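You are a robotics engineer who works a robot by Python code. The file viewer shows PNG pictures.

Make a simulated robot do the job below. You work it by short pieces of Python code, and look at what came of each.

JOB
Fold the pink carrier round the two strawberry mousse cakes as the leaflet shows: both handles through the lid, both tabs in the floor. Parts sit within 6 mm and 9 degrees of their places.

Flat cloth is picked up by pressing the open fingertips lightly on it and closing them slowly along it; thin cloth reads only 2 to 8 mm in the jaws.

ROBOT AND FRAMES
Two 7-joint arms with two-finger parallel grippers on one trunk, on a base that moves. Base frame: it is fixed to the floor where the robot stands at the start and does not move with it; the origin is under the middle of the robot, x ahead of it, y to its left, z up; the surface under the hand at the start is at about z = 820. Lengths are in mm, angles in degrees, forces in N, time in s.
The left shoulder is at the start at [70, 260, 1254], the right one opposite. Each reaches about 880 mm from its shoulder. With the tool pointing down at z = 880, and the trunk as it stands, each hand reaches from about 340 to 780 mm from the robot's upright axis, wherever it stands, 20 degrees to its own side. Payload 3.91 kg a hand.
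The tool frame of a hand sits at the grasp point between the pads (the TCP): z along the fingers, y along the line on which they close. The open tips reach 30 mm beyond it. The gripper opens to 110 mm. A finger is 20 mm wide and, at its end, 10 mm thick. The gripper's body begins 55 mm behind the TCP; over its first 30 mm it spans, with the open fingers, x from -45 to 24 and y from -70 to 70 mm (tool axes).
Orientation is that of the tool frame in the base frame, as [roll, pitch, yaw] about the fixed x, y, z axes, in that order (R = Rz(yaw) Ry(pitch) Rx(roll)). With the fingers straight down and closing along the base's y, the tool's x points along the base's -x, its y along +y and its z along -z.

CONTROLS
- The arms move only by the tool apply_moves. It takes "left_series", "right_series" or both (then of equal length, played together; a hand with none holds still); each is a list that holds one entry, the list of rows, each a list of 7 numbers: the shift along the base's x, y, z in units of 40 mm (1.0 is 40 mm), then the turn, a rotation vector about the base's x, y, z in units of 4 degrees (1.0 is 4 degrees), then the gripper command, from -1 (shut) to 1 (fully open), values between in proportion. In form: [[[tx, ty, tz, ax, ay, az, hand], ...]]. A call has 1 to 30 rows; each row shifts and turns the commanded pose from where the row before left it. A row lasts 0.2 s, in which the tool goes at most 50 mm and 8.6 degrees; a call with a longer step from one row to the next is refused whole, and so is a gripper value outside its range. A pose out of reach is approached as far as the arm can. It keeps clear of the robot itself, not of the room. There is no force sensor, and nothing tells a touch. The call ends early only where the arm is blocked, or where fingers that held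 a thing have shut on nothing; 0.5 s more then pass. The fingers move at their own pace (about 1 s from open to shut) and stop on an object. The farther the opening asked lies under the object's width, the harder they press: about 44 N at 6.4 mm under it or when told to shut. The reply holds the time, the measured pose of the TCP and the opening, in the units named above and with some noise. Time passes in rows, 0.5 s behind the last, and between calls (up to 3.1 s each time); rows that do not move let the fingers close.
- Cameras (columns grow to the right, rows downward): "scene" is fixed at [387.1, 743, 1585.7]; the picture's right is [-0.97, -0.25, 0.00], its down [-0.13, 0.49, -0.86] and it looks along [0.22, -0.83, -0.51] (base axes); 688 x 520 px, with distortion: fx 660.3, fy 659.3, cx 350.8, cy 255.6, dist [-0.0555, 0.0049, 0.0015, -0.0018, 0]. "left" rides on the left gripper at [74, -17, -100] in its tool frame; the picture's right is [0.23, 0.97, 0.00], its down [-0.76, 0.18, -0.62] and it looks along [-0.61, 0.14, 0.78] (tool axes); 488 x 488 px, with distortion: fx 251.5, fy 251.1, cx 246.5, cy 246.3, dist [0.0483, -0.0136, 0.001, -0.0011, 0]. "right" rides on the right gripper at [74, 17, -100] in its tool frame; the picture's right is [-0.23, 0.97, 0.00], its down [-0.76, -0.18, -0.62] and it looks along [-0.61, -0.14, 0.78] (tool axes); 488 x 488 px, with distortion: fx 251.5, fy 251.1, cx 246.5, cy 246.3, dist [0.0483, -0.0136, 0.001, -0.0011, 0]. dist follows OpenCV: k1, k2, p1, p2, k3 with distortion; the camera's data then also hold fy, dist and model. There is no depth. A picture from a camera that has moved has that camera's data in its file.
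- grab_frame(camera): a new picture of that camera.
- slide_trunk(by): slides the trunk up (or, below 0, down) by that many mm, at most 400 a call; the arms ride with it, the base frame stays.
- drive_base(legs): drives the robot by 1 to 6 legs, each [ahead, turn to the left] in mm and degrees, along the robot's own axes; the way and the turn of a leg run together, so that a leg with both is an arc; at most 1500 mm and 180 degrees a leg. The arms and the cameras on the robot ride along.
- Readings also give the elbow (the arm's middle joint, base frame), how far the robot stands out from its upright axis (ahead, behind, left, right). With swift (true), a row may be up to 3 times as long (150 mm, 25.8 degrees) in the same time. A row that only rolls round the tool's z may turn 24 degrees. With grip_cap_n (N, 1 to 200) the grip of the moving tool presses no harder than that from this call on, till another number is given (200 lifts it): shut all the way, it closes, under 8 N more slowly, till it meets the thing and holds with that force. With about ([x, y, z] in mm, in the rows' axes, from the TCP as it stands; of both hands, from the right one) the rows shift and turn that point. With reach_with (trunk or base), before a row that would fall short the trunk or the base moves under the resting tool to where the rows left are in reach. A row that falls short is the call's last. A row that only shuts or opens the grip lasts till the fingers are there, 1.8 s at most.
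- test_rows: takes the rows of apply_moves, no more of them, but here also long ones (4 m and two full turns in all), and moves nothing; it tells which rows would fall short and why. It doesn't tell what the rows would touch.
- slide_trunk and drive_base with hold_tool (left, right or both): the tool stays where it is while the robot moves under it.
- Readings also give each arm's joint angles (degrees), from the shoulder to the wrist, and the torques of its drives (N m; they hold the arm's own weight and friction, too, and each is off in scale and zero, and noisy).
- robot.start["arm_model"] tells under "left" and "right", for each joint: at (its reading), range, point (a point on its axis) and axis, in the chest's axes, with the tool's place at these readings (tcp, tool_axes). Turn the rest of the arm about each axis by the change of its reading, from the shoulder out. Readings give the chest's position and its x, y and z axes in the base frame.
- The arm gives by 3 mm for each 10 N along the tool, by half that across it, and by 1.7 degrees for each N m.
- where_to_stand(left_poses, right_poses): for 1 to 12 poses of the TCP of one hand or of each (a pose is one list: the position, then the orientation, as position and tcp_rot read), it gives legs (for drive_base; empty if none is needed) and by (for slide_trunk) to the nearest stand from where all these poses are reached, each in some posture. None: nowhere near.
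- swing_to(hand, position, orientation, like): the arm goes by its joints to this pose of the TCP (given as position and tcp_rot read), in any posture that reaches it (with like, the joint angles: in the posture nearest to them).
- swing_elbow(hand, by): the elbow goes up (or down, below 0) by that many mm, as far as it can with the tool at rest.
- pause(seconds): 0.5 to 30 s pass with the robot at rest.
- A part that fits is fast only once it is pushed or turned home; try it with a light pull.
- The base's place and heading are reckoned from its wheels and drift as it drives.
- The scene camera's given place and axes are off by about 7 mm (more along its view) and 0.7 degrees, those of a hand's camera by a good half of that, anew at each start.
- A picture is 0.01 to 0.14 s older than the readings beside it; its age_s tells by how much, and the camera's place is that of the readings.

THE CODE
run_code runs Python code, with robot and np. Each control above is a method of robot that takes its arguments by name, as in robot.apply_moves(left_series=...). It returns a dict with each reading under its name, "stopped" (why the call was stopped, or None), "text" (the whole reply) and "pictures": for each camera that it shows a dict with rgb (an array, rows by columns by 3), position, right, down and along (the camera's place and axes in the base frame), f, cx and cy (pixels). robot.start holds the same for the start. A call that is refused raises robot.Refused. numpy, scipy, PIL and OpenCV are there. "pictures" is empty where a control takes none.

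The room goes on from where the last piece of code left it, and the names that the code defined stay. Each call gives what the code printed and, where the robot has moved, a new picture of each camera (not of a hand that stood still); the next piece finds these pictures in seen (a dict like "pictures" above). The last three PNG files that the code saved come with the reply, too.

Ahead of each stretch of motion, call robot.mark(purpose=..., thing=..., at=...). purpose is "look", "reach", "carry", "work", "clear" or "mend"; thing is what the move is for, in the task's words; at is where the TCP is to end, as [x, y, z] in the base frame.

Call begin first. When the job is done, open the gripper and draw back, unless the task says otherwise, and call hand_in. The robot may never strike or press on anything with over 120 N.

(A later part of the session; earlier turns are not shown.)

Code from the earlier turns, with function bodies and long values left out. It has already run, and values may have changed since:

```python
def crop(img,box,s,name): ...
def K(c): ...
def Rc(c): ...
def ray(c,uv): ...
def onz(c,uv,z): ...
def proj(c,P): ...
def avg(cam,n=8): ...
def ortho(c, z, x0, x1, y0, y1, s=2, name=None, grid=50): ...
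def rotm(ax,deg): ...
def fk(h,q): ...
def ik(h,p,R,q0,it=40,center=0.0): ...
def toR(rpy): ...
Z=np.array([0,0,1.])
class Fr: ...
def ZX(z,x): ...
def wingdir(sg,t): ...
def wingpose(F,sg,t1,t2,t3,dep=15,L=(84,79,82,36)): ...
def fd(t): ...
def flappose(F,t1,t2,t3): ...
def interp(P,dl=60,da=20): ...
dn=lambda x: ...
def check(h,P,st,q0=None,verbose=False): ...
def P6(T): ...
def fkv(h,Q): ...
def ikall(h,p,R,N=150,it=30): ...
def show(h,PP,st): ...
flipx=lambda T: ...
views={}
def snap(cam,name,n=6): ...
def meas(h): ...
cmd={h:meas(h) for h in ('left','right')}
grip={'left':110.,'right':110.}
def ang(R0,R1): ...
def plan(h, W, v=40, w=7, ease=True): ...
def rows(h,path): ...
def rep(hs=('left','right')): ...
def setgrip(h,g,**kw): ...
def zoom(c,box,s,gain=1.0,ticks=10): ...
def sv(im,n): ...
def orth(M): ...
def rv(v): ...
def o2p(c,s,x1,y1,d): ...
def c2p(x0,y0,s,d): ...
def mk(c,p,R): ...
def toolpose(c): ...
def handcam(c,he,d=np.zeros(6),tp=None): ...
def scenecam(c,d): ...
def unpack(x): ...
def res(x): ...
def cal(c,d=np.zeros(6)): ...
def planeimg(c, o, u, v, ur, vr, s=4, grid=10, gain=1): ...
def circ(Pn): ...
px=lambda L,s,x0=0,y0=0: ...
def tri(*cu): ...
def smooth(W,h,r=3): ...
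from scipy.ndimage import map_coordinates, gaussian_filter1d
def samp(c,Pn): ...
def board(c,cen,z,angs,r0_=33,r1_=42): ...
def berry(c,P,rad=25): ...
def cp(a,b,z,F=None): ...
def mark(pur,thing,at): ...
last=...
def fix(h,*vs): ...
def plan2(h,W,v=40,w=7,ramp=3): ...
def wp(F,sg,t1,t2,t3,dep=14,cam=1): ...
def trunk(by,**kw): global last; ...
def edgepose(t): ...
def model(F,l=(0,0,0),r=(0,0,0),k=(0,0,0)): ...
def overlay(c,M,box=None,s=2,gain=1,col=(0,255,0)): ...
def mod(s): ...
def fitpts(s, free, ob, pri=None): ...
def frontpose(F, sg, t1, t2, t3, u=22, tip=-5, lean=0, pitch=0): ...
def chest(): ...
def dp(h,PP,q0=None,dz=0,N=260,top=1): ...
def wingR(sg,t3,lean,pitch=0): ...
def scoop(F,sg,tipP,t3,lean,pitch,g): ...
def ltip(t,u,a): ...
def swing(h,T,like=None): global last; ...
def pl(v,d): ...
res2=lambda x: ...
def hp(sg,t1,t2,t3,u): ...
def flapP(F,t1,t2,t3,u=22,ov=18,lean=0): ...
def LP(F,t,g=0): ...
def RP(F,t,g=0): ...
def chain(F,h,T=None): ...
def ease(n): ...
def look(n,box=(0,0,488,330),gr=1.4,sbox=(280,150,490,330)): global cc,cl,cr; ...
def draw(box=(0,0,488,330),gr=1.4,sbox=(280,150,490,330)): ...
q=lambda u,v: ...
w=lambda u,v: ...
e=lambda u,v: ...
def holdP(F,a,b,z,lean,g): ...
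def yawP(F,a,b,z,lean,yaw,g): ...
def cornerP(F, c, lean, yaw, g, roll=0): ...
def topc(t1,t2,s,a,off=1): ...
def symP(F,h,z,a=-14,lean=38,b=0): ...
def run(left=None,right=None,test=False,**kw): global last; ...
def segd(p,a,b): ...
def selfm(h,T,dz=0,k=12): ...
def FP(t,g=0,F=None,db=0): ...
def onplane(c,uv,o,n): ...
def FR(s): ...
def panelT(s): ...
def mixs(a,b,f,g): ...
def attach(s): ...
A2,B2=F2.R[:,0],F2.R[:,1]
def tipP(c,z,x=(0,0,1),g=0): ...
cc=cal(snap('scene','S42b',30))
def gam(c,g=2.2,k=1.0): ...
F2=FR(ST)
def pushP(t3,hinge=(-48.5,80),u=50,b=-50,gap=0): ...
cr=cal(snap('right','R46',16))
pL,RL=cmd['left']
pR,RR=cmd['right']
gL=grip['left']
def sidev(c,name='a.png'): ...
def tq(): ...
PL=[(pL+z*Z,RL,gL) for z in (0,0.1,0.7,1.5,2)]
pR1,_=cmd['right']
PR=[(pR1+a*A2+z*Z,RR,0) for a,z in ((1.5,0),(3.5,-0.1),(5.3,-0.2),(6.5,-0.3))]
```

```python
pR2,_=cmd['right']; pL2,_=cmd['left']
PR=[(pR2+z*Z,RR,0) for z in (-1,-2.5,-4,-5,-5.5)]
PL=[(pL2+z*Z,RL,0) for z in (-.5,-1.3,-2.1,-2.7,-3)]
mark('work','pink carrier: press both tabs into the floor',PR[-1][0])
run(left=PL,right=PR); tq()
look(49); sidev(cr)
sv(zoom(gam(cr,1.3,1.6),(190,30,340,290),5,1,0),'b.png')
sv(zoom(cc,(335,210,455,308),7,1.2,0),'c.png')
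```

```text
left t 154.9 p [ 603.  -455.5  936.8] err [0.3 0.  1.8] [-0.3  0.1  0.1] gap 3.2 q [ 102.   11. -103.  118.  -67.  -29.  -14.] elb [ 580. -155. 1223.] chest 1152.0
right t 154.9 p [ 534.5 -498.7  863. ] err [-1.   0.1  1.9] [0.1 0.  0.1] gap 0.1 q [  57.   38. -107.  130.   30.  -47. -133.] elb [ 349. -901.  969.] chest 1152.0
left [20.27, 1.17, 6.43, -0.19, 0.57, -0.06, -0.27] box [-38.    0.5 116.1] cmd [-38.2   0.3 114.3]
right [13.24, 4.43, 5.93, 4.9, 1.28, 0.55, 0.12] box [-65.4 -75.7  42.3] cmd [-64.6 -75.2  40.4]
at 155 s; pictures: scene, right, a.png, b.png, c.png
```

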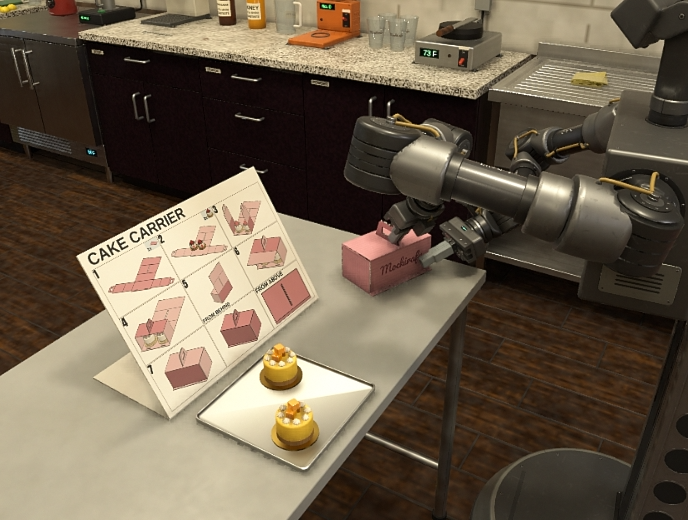

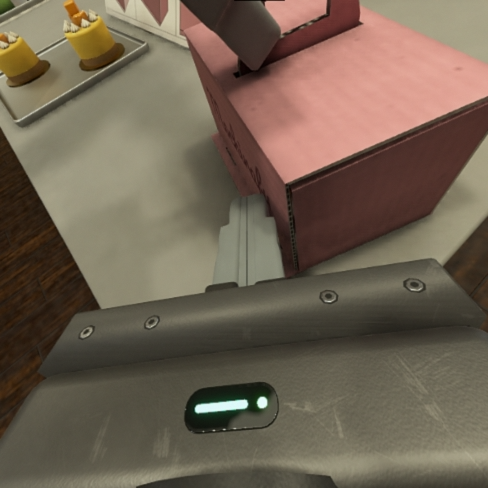

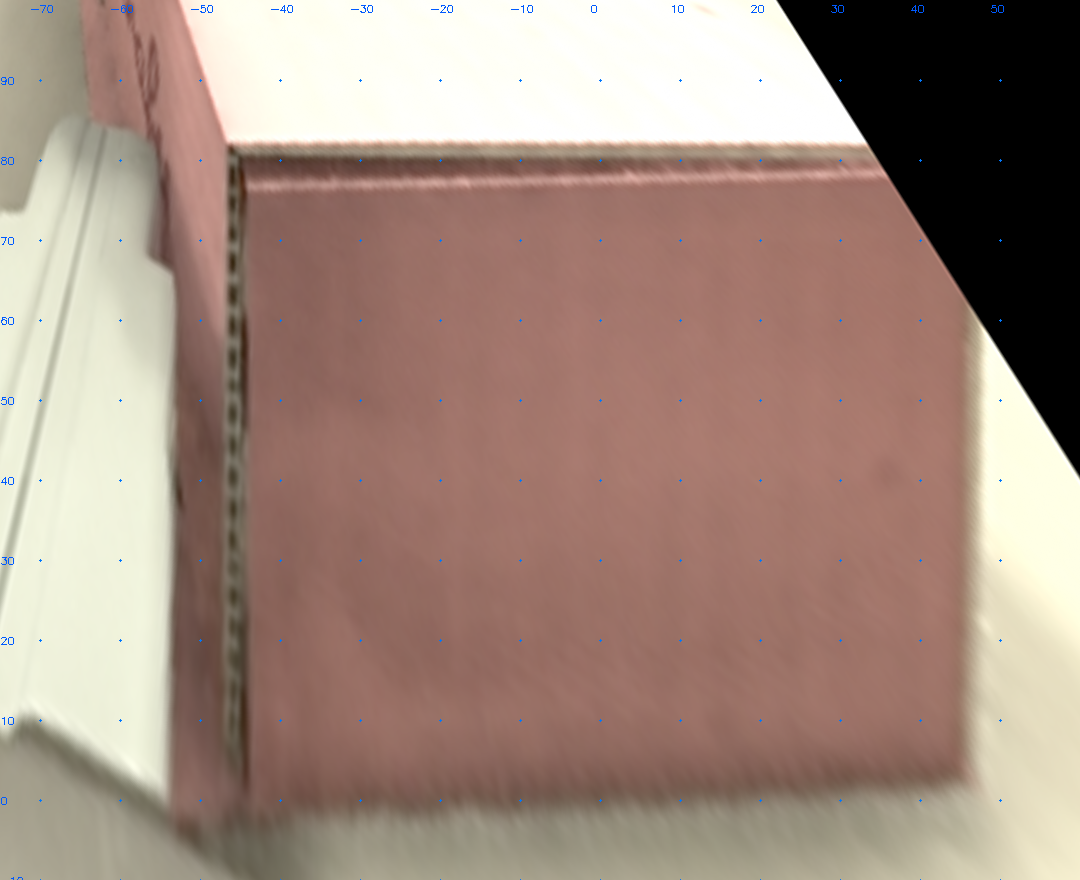

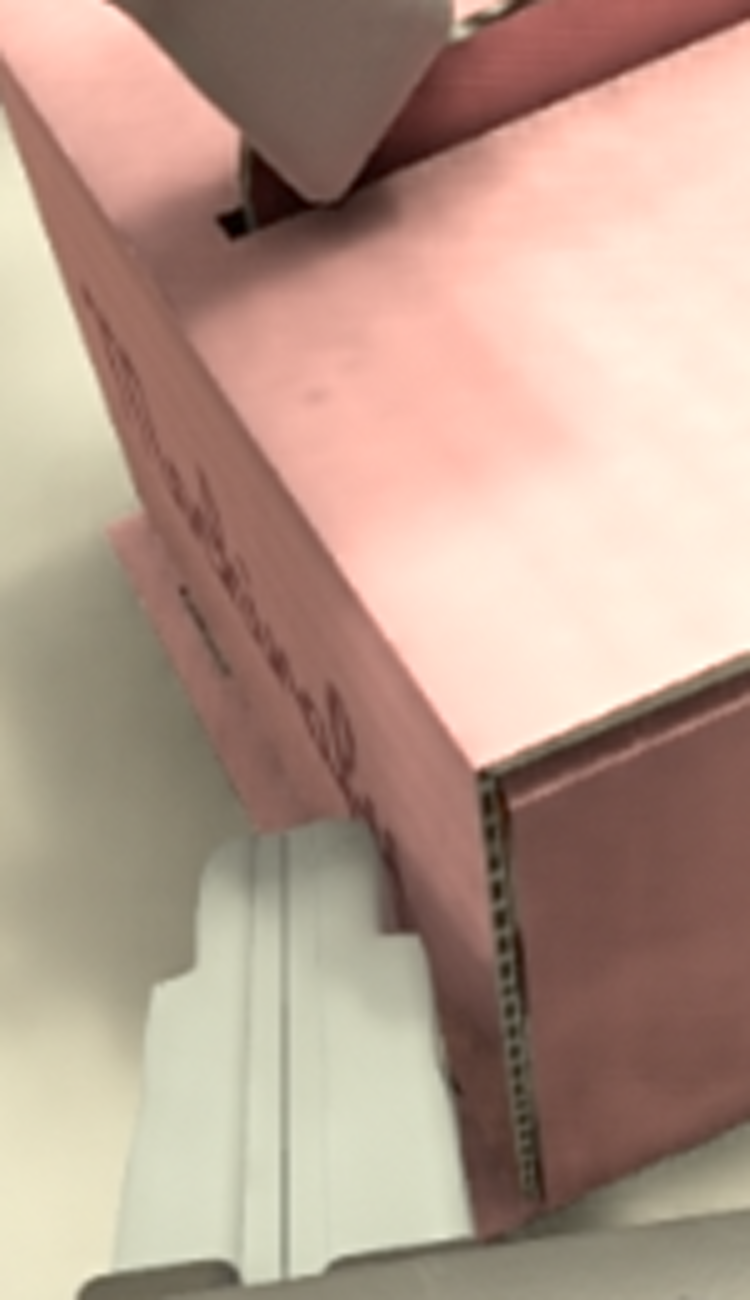

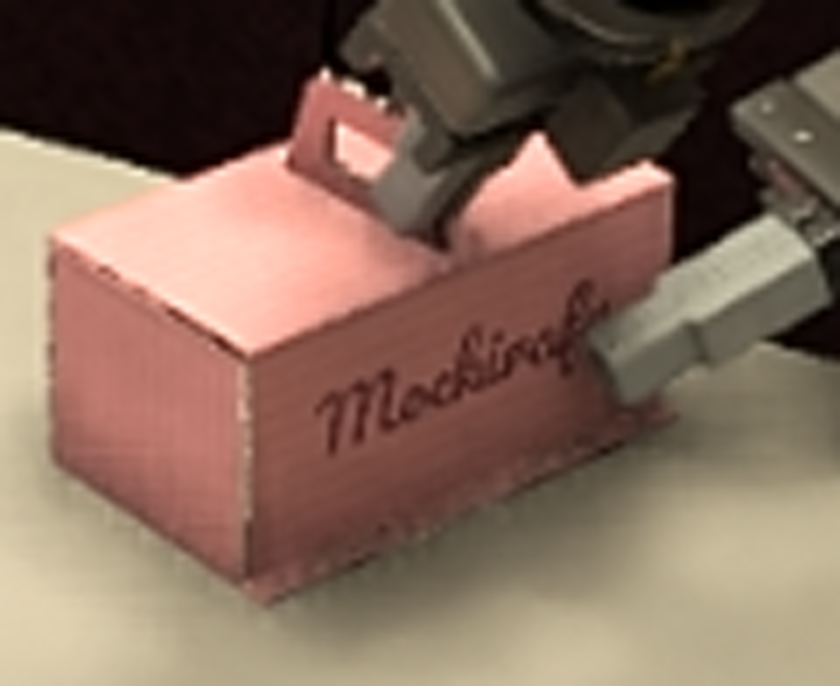

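```python
cr=cal(snap('right','R49',20)); cc=cal(snap('scene','S49',20)); cl=cal(snap('left','L49',10))
def floorv(c,name):
    sv(planeimg(gam(c,1.2,2.2),F2.O+1*Z,-B2,A2,(-100,10),(-65,-35),s=12,grid=5),name)
floorv(cr,'a.png')
sv(zoom(gam(cr,1.2,2.2),(205,120,255,205),14,1,0),'b.png')
sv(zoom(gam(cc,1.2,1.4),(360,255,440,300),14,1,0),'c.png')
```

```text
at 155 s; pictures: a.png, b.png, c.png
```

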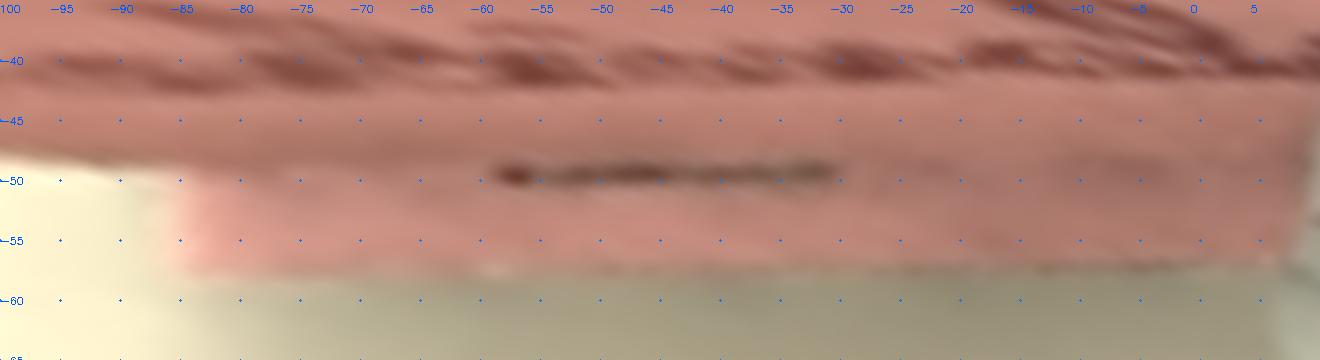

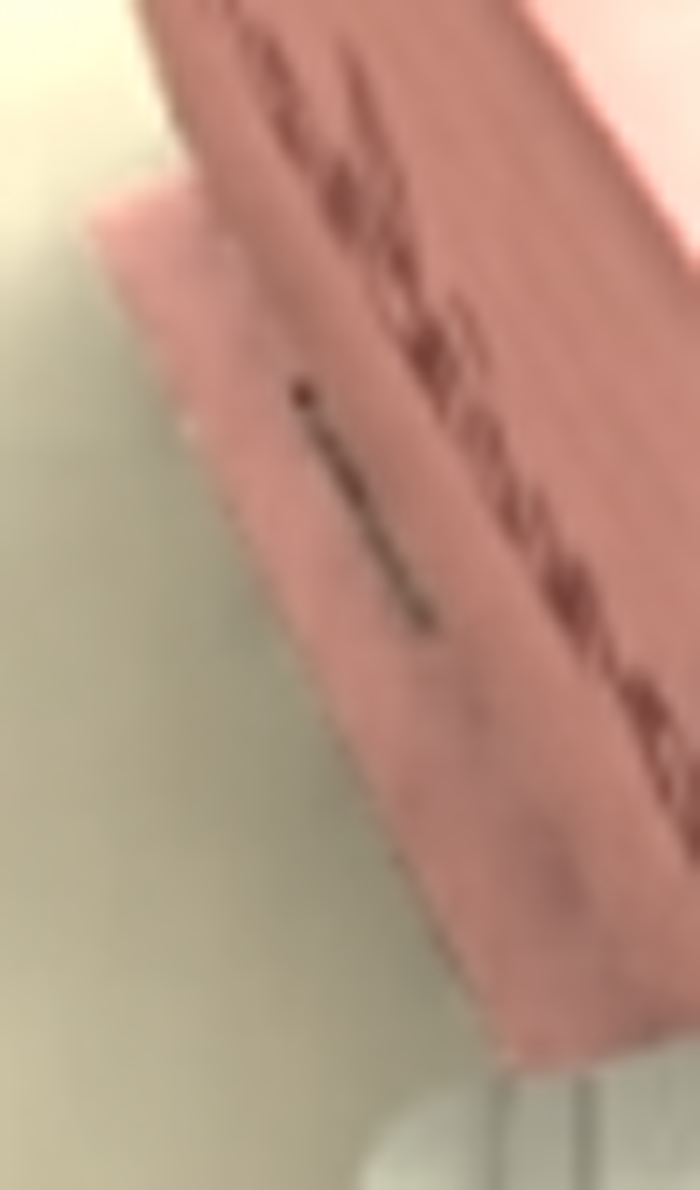

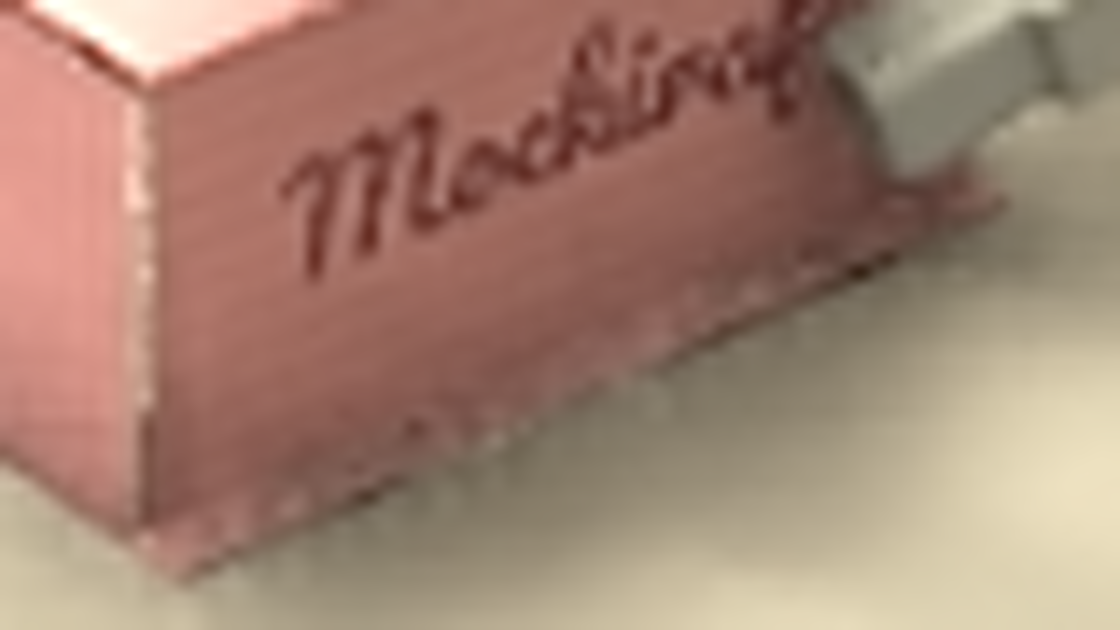

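```python
pR3,_=cmd['right']; pL3,_=cmd['left']
PR=[(pR3+a*A2,RR,0) for a in (-.4,-.8,-1.2,-1.6)]
mark('work','pink carrier: let both tabs drop into the slots',PR[-1][0])
run(right=PR); tq()
look(50); sidev(cr); floorv(cr,'b.png')
sv(zoom(gam(cr,1.3,1.6),(190,30,340,290),5,1,0),'c.png')
```

```text
right t 156.2 p [ 534.7 -498.6  861.3] err [ 0.5 -0.8  0.2] [0.2 0.  0.2] gap 0.1 q [  56.   38. -107.  130.   30.  -47. -133.] elb [ 349. -899.  972.] chest 1152.0
left [20.56, 0.75, 6.32, -0.32, 0.5, 0.21, -0.33] box [-38.4   0.5 116.1] cmd [-38.2   0.3 114.3]
right [13.65, 5.1, 6.47, 5.28, 1.41, 0.73, 0.07] box [-65.3 -75.5  40.6] cmd [-66.2 -75.2  40.4]
at 156 s; pictures: scene, a.png, b.png, c.png
```

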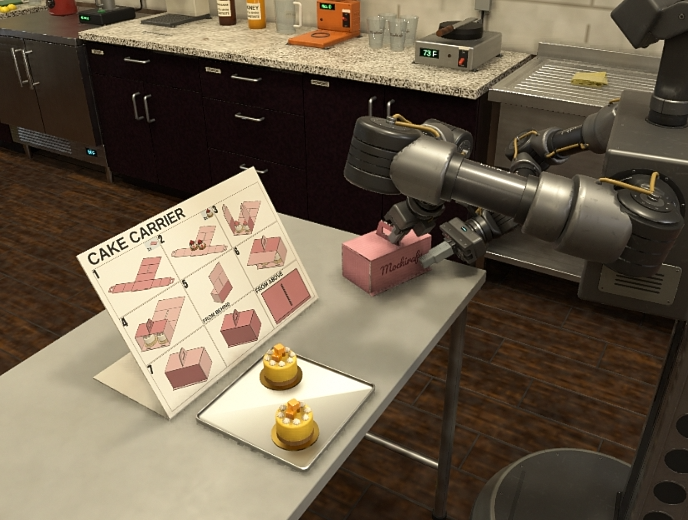

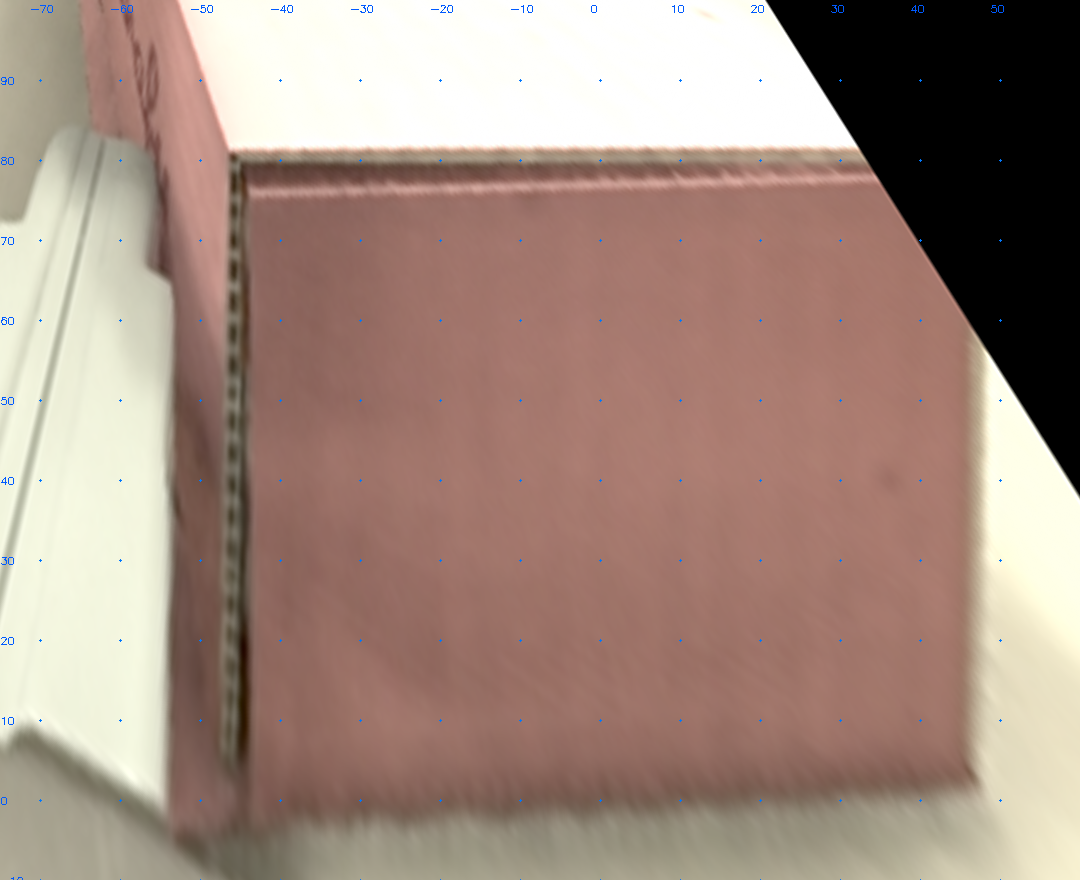

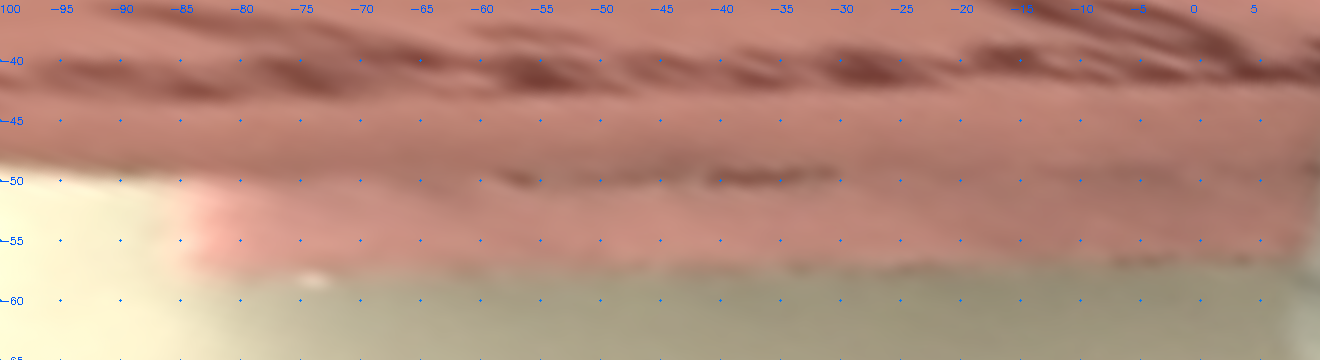

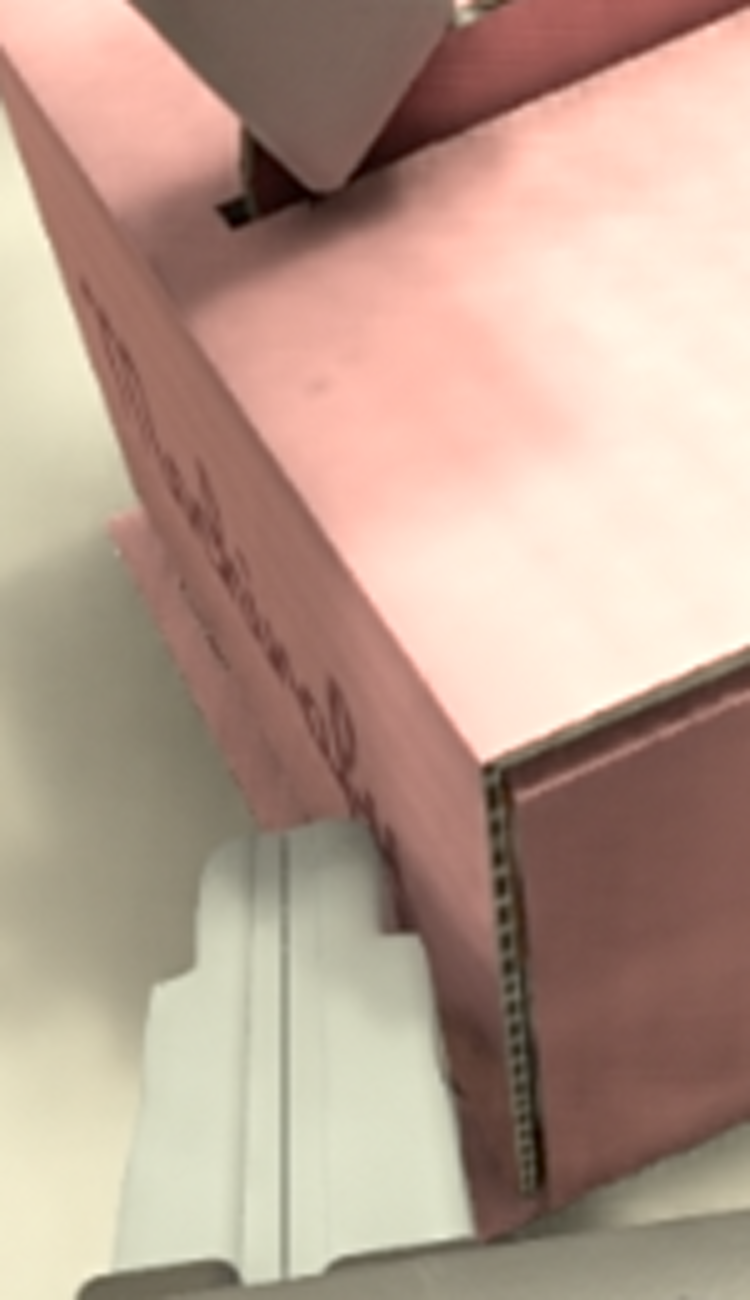

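```python
pR3,_=cmd['right']; pL3,_=cmd['left']
PR=[(pR3+z*Z,RR,0) for z in (-.2,-.5,-1,-1.4,-1.5)]
PL=[(pL3+z*Z,RL,0) for z in (-.6,-1.4,-2.2,-2.8,-3.2)]
mark('work','pink carrier: press both tabs into the floor',PL[-1][0])
run(left=PL,right=PR); tq()
look(51); sidev(cr); floorv(cr,'b.png')
sv(zoom(gam(cr,1.3,1.6),(190,30,340,290),5,1,0),'c.png')
```

```text
left t 157.5 p [ 602.5 -455.3  936.7] err [-0.2  0.2  4.9] [-0.4 -0.2  0.1] gap 3.2 q [ 102.   11. -103.  118.  -67.  -29.  -14.] elb [ 581. -158. 1225.] chest 1152.5
right t 157.5 p [ 533.7 -497.6  862.8] err [-0.5  0.2  3.2] [ 0.1 -0.   0. ] gap 0.1 q [  56.   38. -107.  130.   30.  -47. -133.] elb [ 349. -898.  969.] chest 1152.5
left [17.45, -0.45, 4.43, 0.14, 0.71, 0.88, -0.24] box [-38.5   0.3 116. ] cmd [-38.2   0.3 111.1]
right [13.19, 5.2, 5.9, 5.01, 1.31, 0.43, 0.11] box [-66.7 -75.3  42.1] cmd [-66.2 -75.2  38.9]
at 157 s; pictures: scene, a.png, b.png, c.png
```

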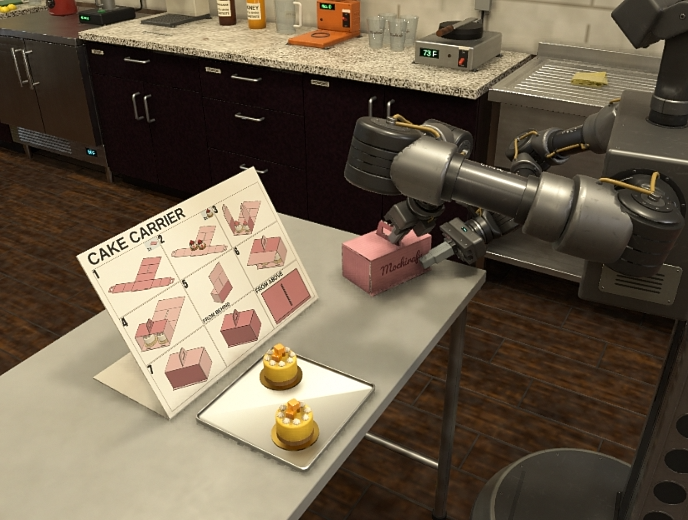

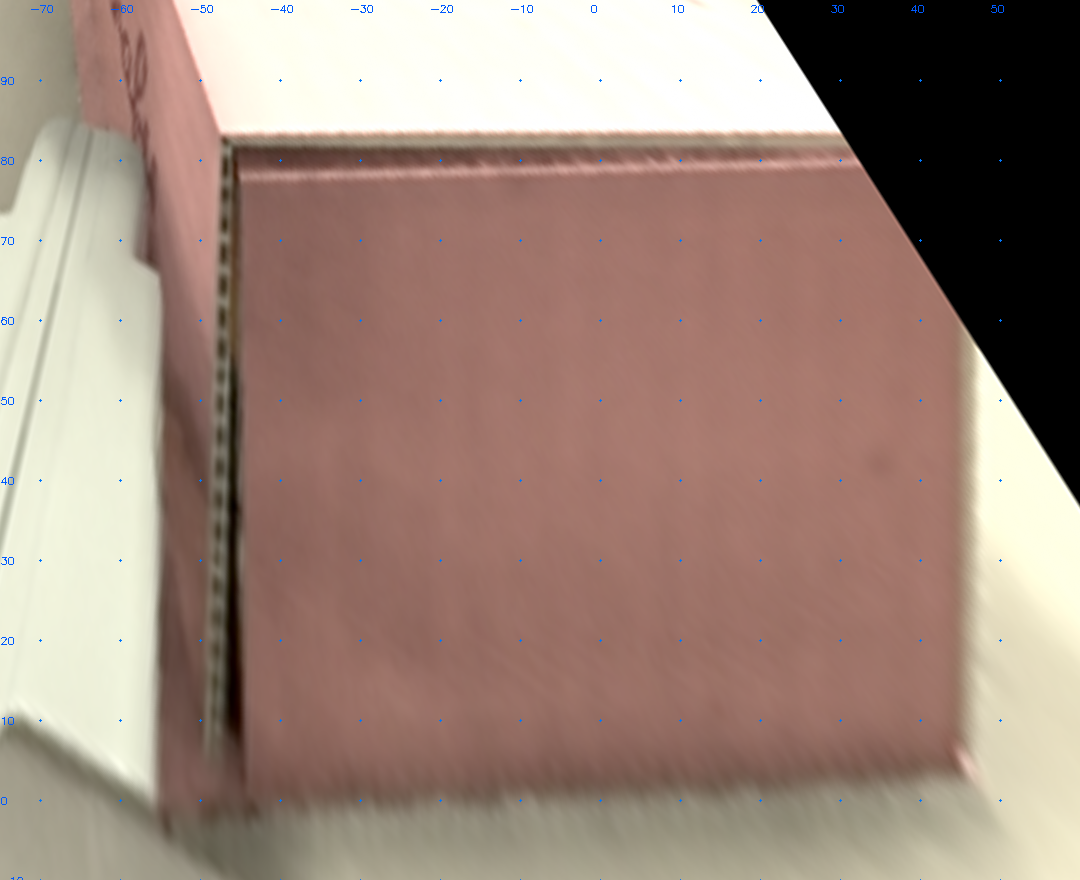

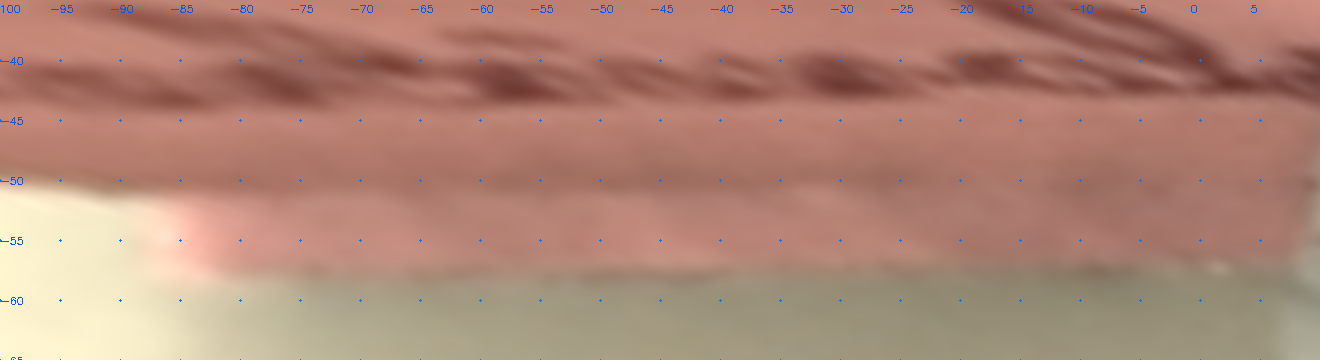

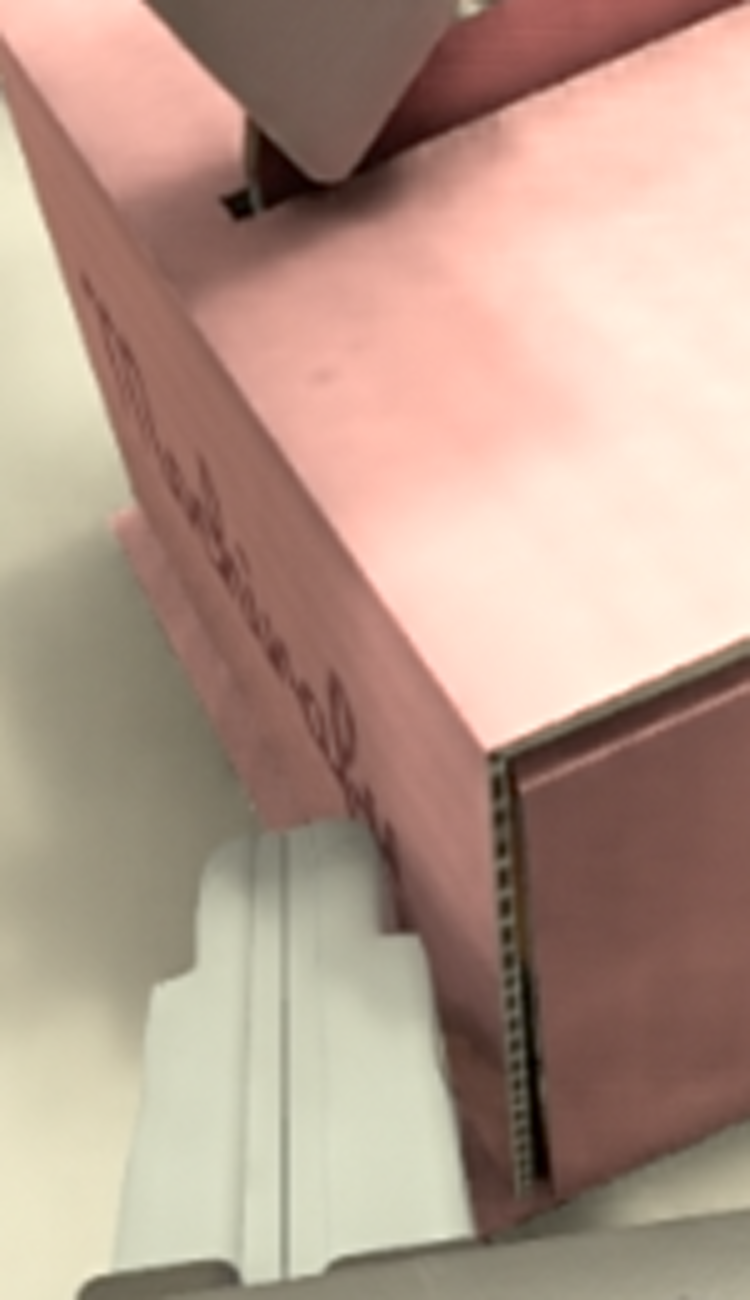

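```python
pL4,_=cmd['left']
PL=[(pL4+2*Z,RL,0),(pL4+3.5*Z,RL,0),(pL4+3.5*Z,RL,16)]
mark('work','pink carrier: press the lid so both tabs go into the floor',pL4-2.5*Z)
run(left=PL); tq()
look(52); sidev(cr); floorv(cr,'b.png')
sv(zoom(gam(cr,1.3,1.6),(190,0,390,290),4,1,0),'c.png')
```

```text
left t 158.3 p [ 602.2 -455.6  937.1] err [-0.5 -0.1  1.8] [-0.4 -0.2  0.1] gap 16.3 q [ 102.   11. -103.  119.  -67.  -29.  -13.] elb [ 581. -156. 1225.] chest 1152.3
left [21.83, 0.97, 7.25, -1.57, 0.58, -0.64, -0.29] box [-38.6  -0.1 116.4] cmd [-38.2   0.3 114.6]
right [14.27, 4.23, 5.76, 5.15, 1.2, 0.61, 0.16] box [-66.3 -75.4  41.9] cmd [-66.2 -75.2  38.9]
at 158 s; pictures: scene, left, a.png, b.png, c.png
```

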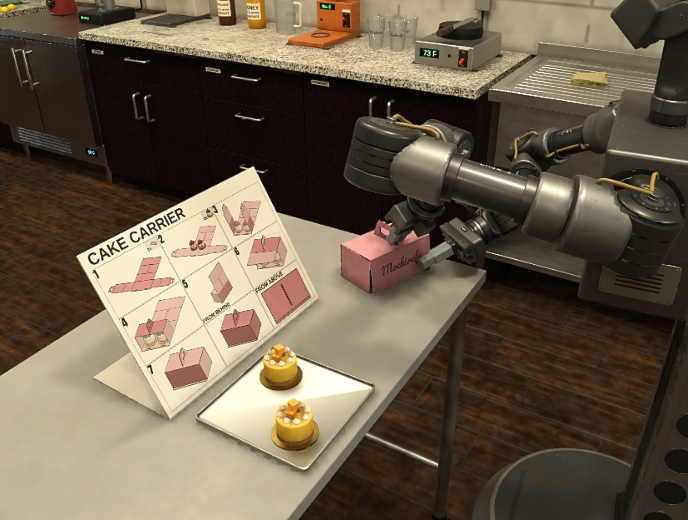

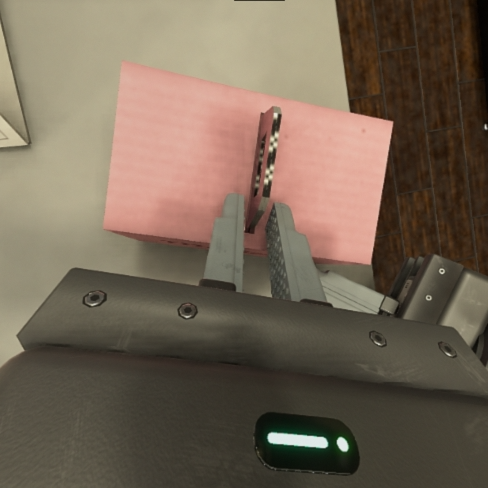

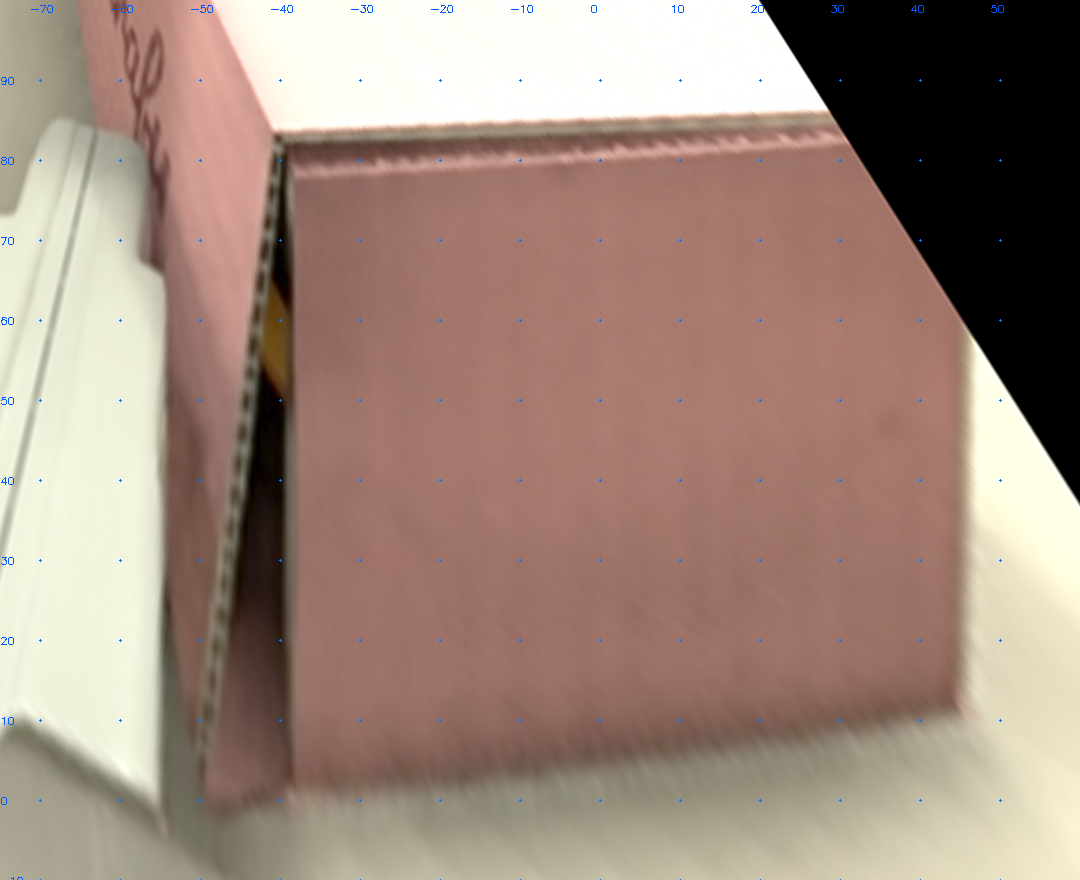

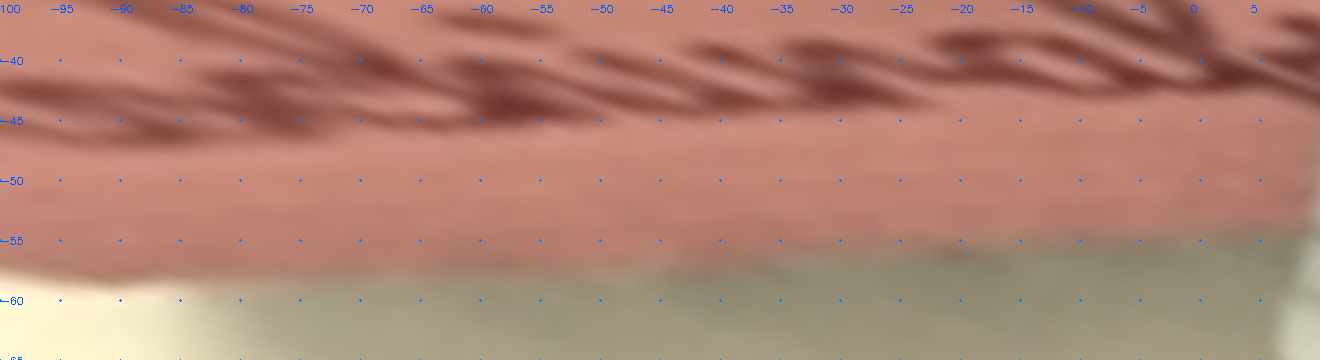

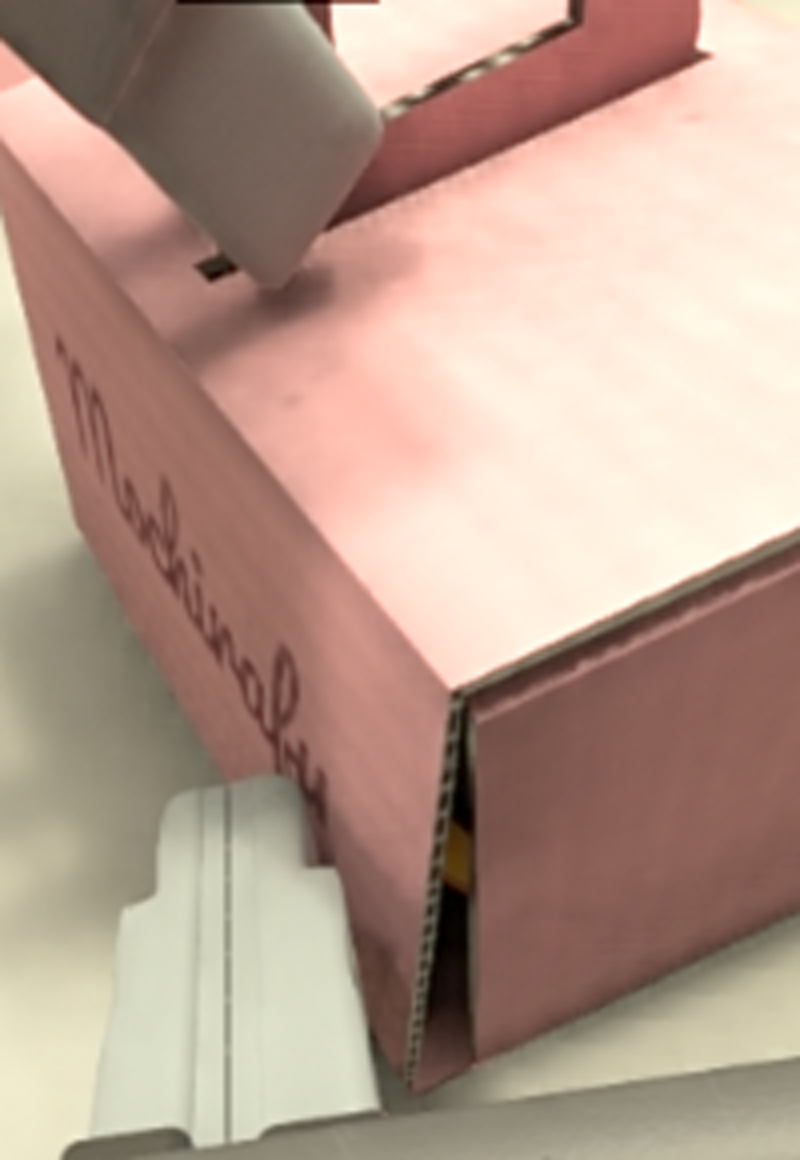

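```python
def lidquad(c,z=82.5):
    im=planeimg(c,F2.O+z*Z,-B2,A2,(-110,110),(-70,70),s=4,grid=0).astype(float)
    return im
def edgefit(im):
    # pinkness
    pk=im[...,0]-im[...,1]
    out={}
    # back edge
    pts=[]
    for b in list(range(-75,-20,5))+list(range(30,60,5)):
        col=pk[:,int((b+110)*4)-4:int((b+110)*4)+4].mean(1); r0,r1=int((70-60)*4),int((70-38)*4)
        d=gaussian_filter1d(col,2,order=1)[r0:r1]; i=np.argmax(d); w=np.clip(d[i-4:i+5],0,None); pts.append((b,70-(r0+i-4+(w*np.arange(9)).sum()/w.sum())/4))
    pts=np.array(pts); k=np.polyfit(pts[:,0],pts[:,1],1); out['back']=(round(k[1],2),round(np.degrees(k[0]),2))
    for nm,lo,hi,sg in (('left',-97,-76,1),('right',76,97,-1)):
        pts=[]
        for a in range(-35,40,5):
            row=im[int((70-a)*4)-4:int((70-a)*4)+4]; row=(row[...,0]-row[...,1]).mean(0); c0,c1=int((lo+110)*4),int((hi+110)*4)
            d=sg*gaussian_filter1d(row,2,order=1)[c0:c1]; i=np.argmax(d); w=np.clip(d[i-4:i+5],0,None); pts.append((a,(c0+i-4+(w*np.arange(9)).sum()/w.sum())/4-110))
        pts=np.array(pts); k=np.polyfit(pts[:,0],pts[:,1],1); out[nm]=(round(-k[1],2),round(-np.degrees(k[0]),2))
    return out
c52=cal(views['L52'])
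for n in (46,47,48,49,50,51,52):
    c=dict(c52); c['rgb']=views['L%d'%n]['rgb']
    print(n,edgefit(lidquad(c)))
sv(planeimg(c52,F2.O+82.5*Z,-B2,A2,(-110,110),(-70,70),s=5,grid=10),'a.png')
sv(zoom(cl,(200,90,310,260),6,1,0),'b.png')
sv(zoom(gam(cr,1.5,1.8),(270,235,330,290),16,1,0),'c.png')
```

```text
46 {'back': (np.float64(45.32), np.float64(0.84)), 'left': (np.float64(85.31), np.float64(0.81)), 'right': (np.float64(-83.91), np.float64(0.53))}
47 {'back': (np.float64(46.46), np.float64(0.98)), 'left': (np.float64(85.62), np.float64(0.69)), 'right': (np.float64(-84.28), np.float64(1.24))}
48 {'back': (np.float64(47.04), np.float64(0.92)), 'left': (np.float64(85.75), np.float64(0.47)), 'right': (np.float64(-84.53), np.float64(1.5))}
49 {'back': (np.float64(47.04), np.float64(0.87)), 'left': (np.float64(85.72), np.float64(0.5)), 'right': (np.float64(-84.58), np.float64(1.5))}
50 {'back': (np.float64(47.06), np.float64(0.84)), 'left': (np.float64(85.72), np.float64(0.42)), 'right': (np.float64(-84.57), np.float64(1.41))}
51 {'back': (np.float64(47.1), np.float64(0.83)), 'left': (np.float64(85.75), np.float64(0.5)), 'right': (np.float64(-84.63), np.float64(1.28))}
52 {'back': (np.float64(51.53), np.float64(2.88)), 'left': (np.float64(86.99), np.float64(2.28)), 'right': (np.float64(-83.8), np.float64(3.52))}
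at 158 s; pictures: a.png, b.png, c.png
```

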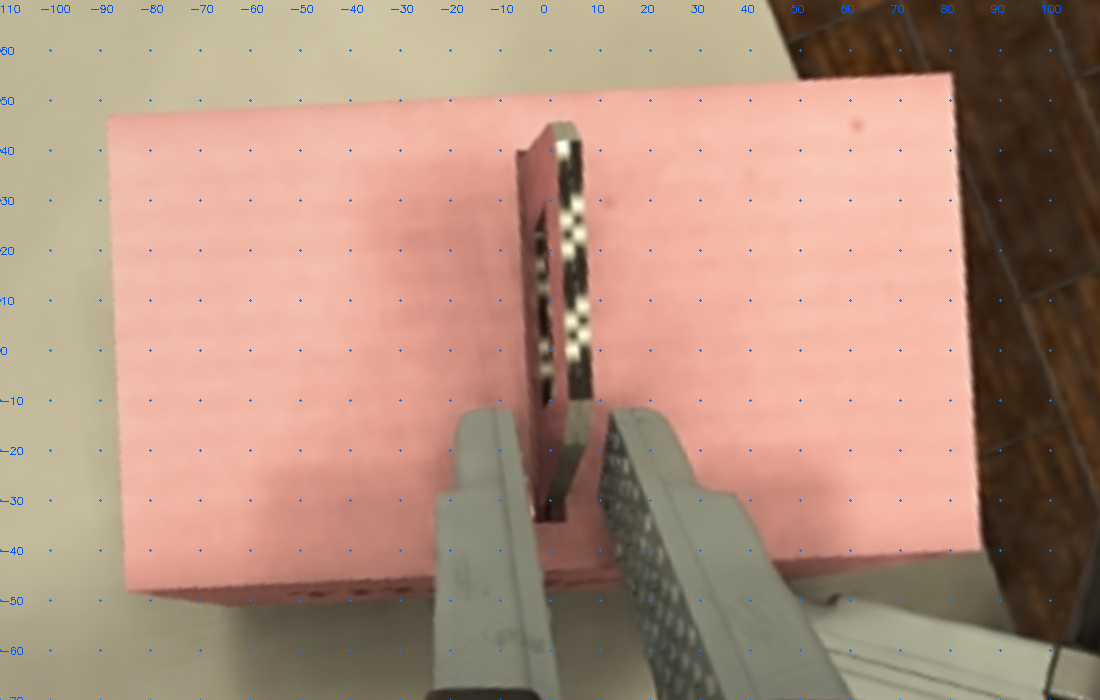

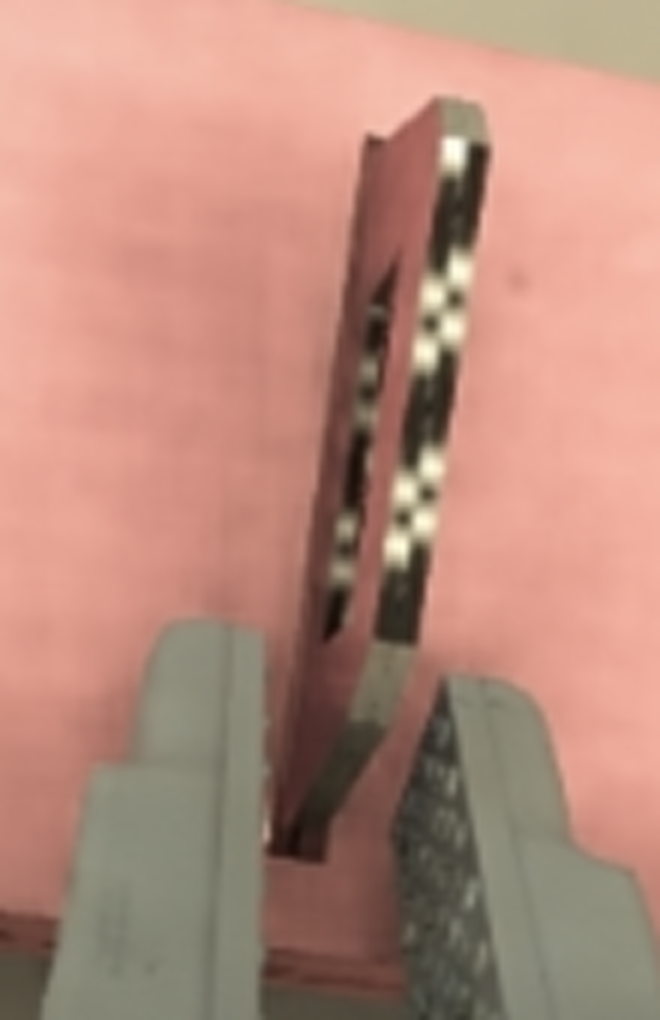

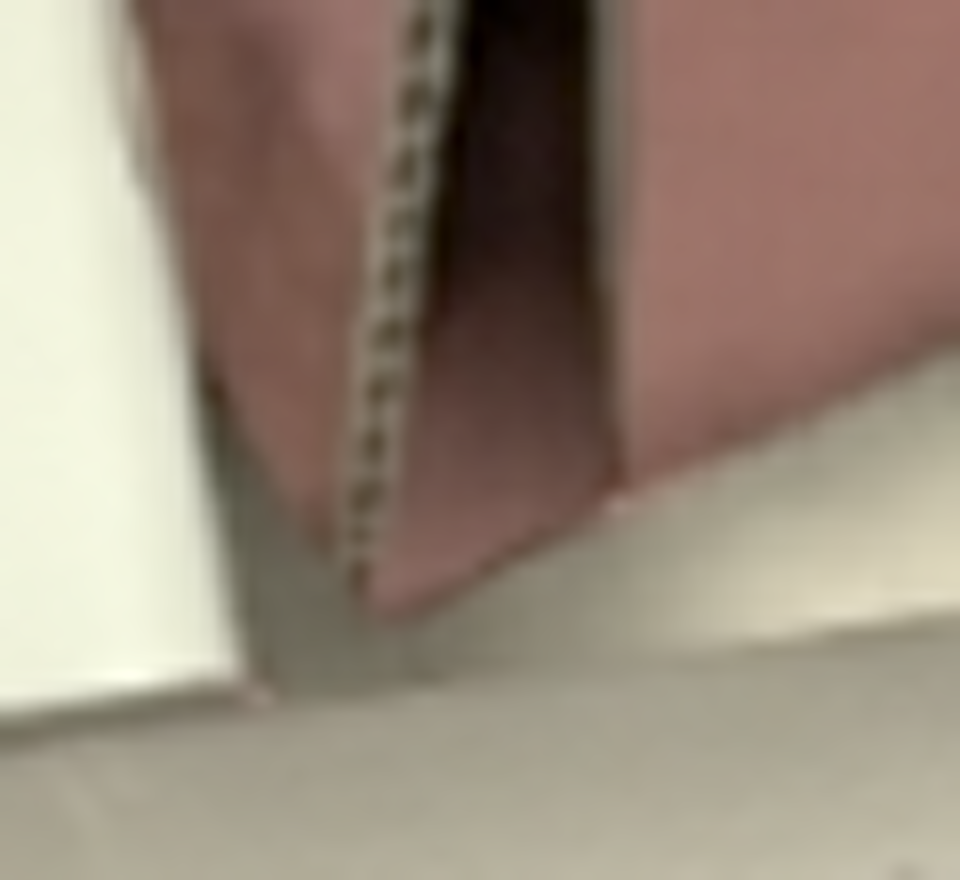

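```python
a=planeimg(gam(cr,1.3,1.4),F2.O-17*B2,A2,Z,(-60,0),(70,110),s=12,grid=5)
b=planeimg(gam(cr,1.3,1.4),F2.O-3*B2,A2,Z,(-60,0),(70,110),s=12,grid=5)
sv(np.hstack([a,b]),'a.png')
a=planeimg(gam(cc,1.1,1.2),F2.O+17*B2,A2,Z,(-60,0),(70,110),s=12,grid=5)
b=planeimg(gam(cc,1.1,1.2),F2.O+3*B2,A2,Z,(-60,0),(70,110),s=12,grid=5)
sv(np.hstack([a,b]),'b.png')
```

```text
at 158 s; pictures: a.png, b.png
```

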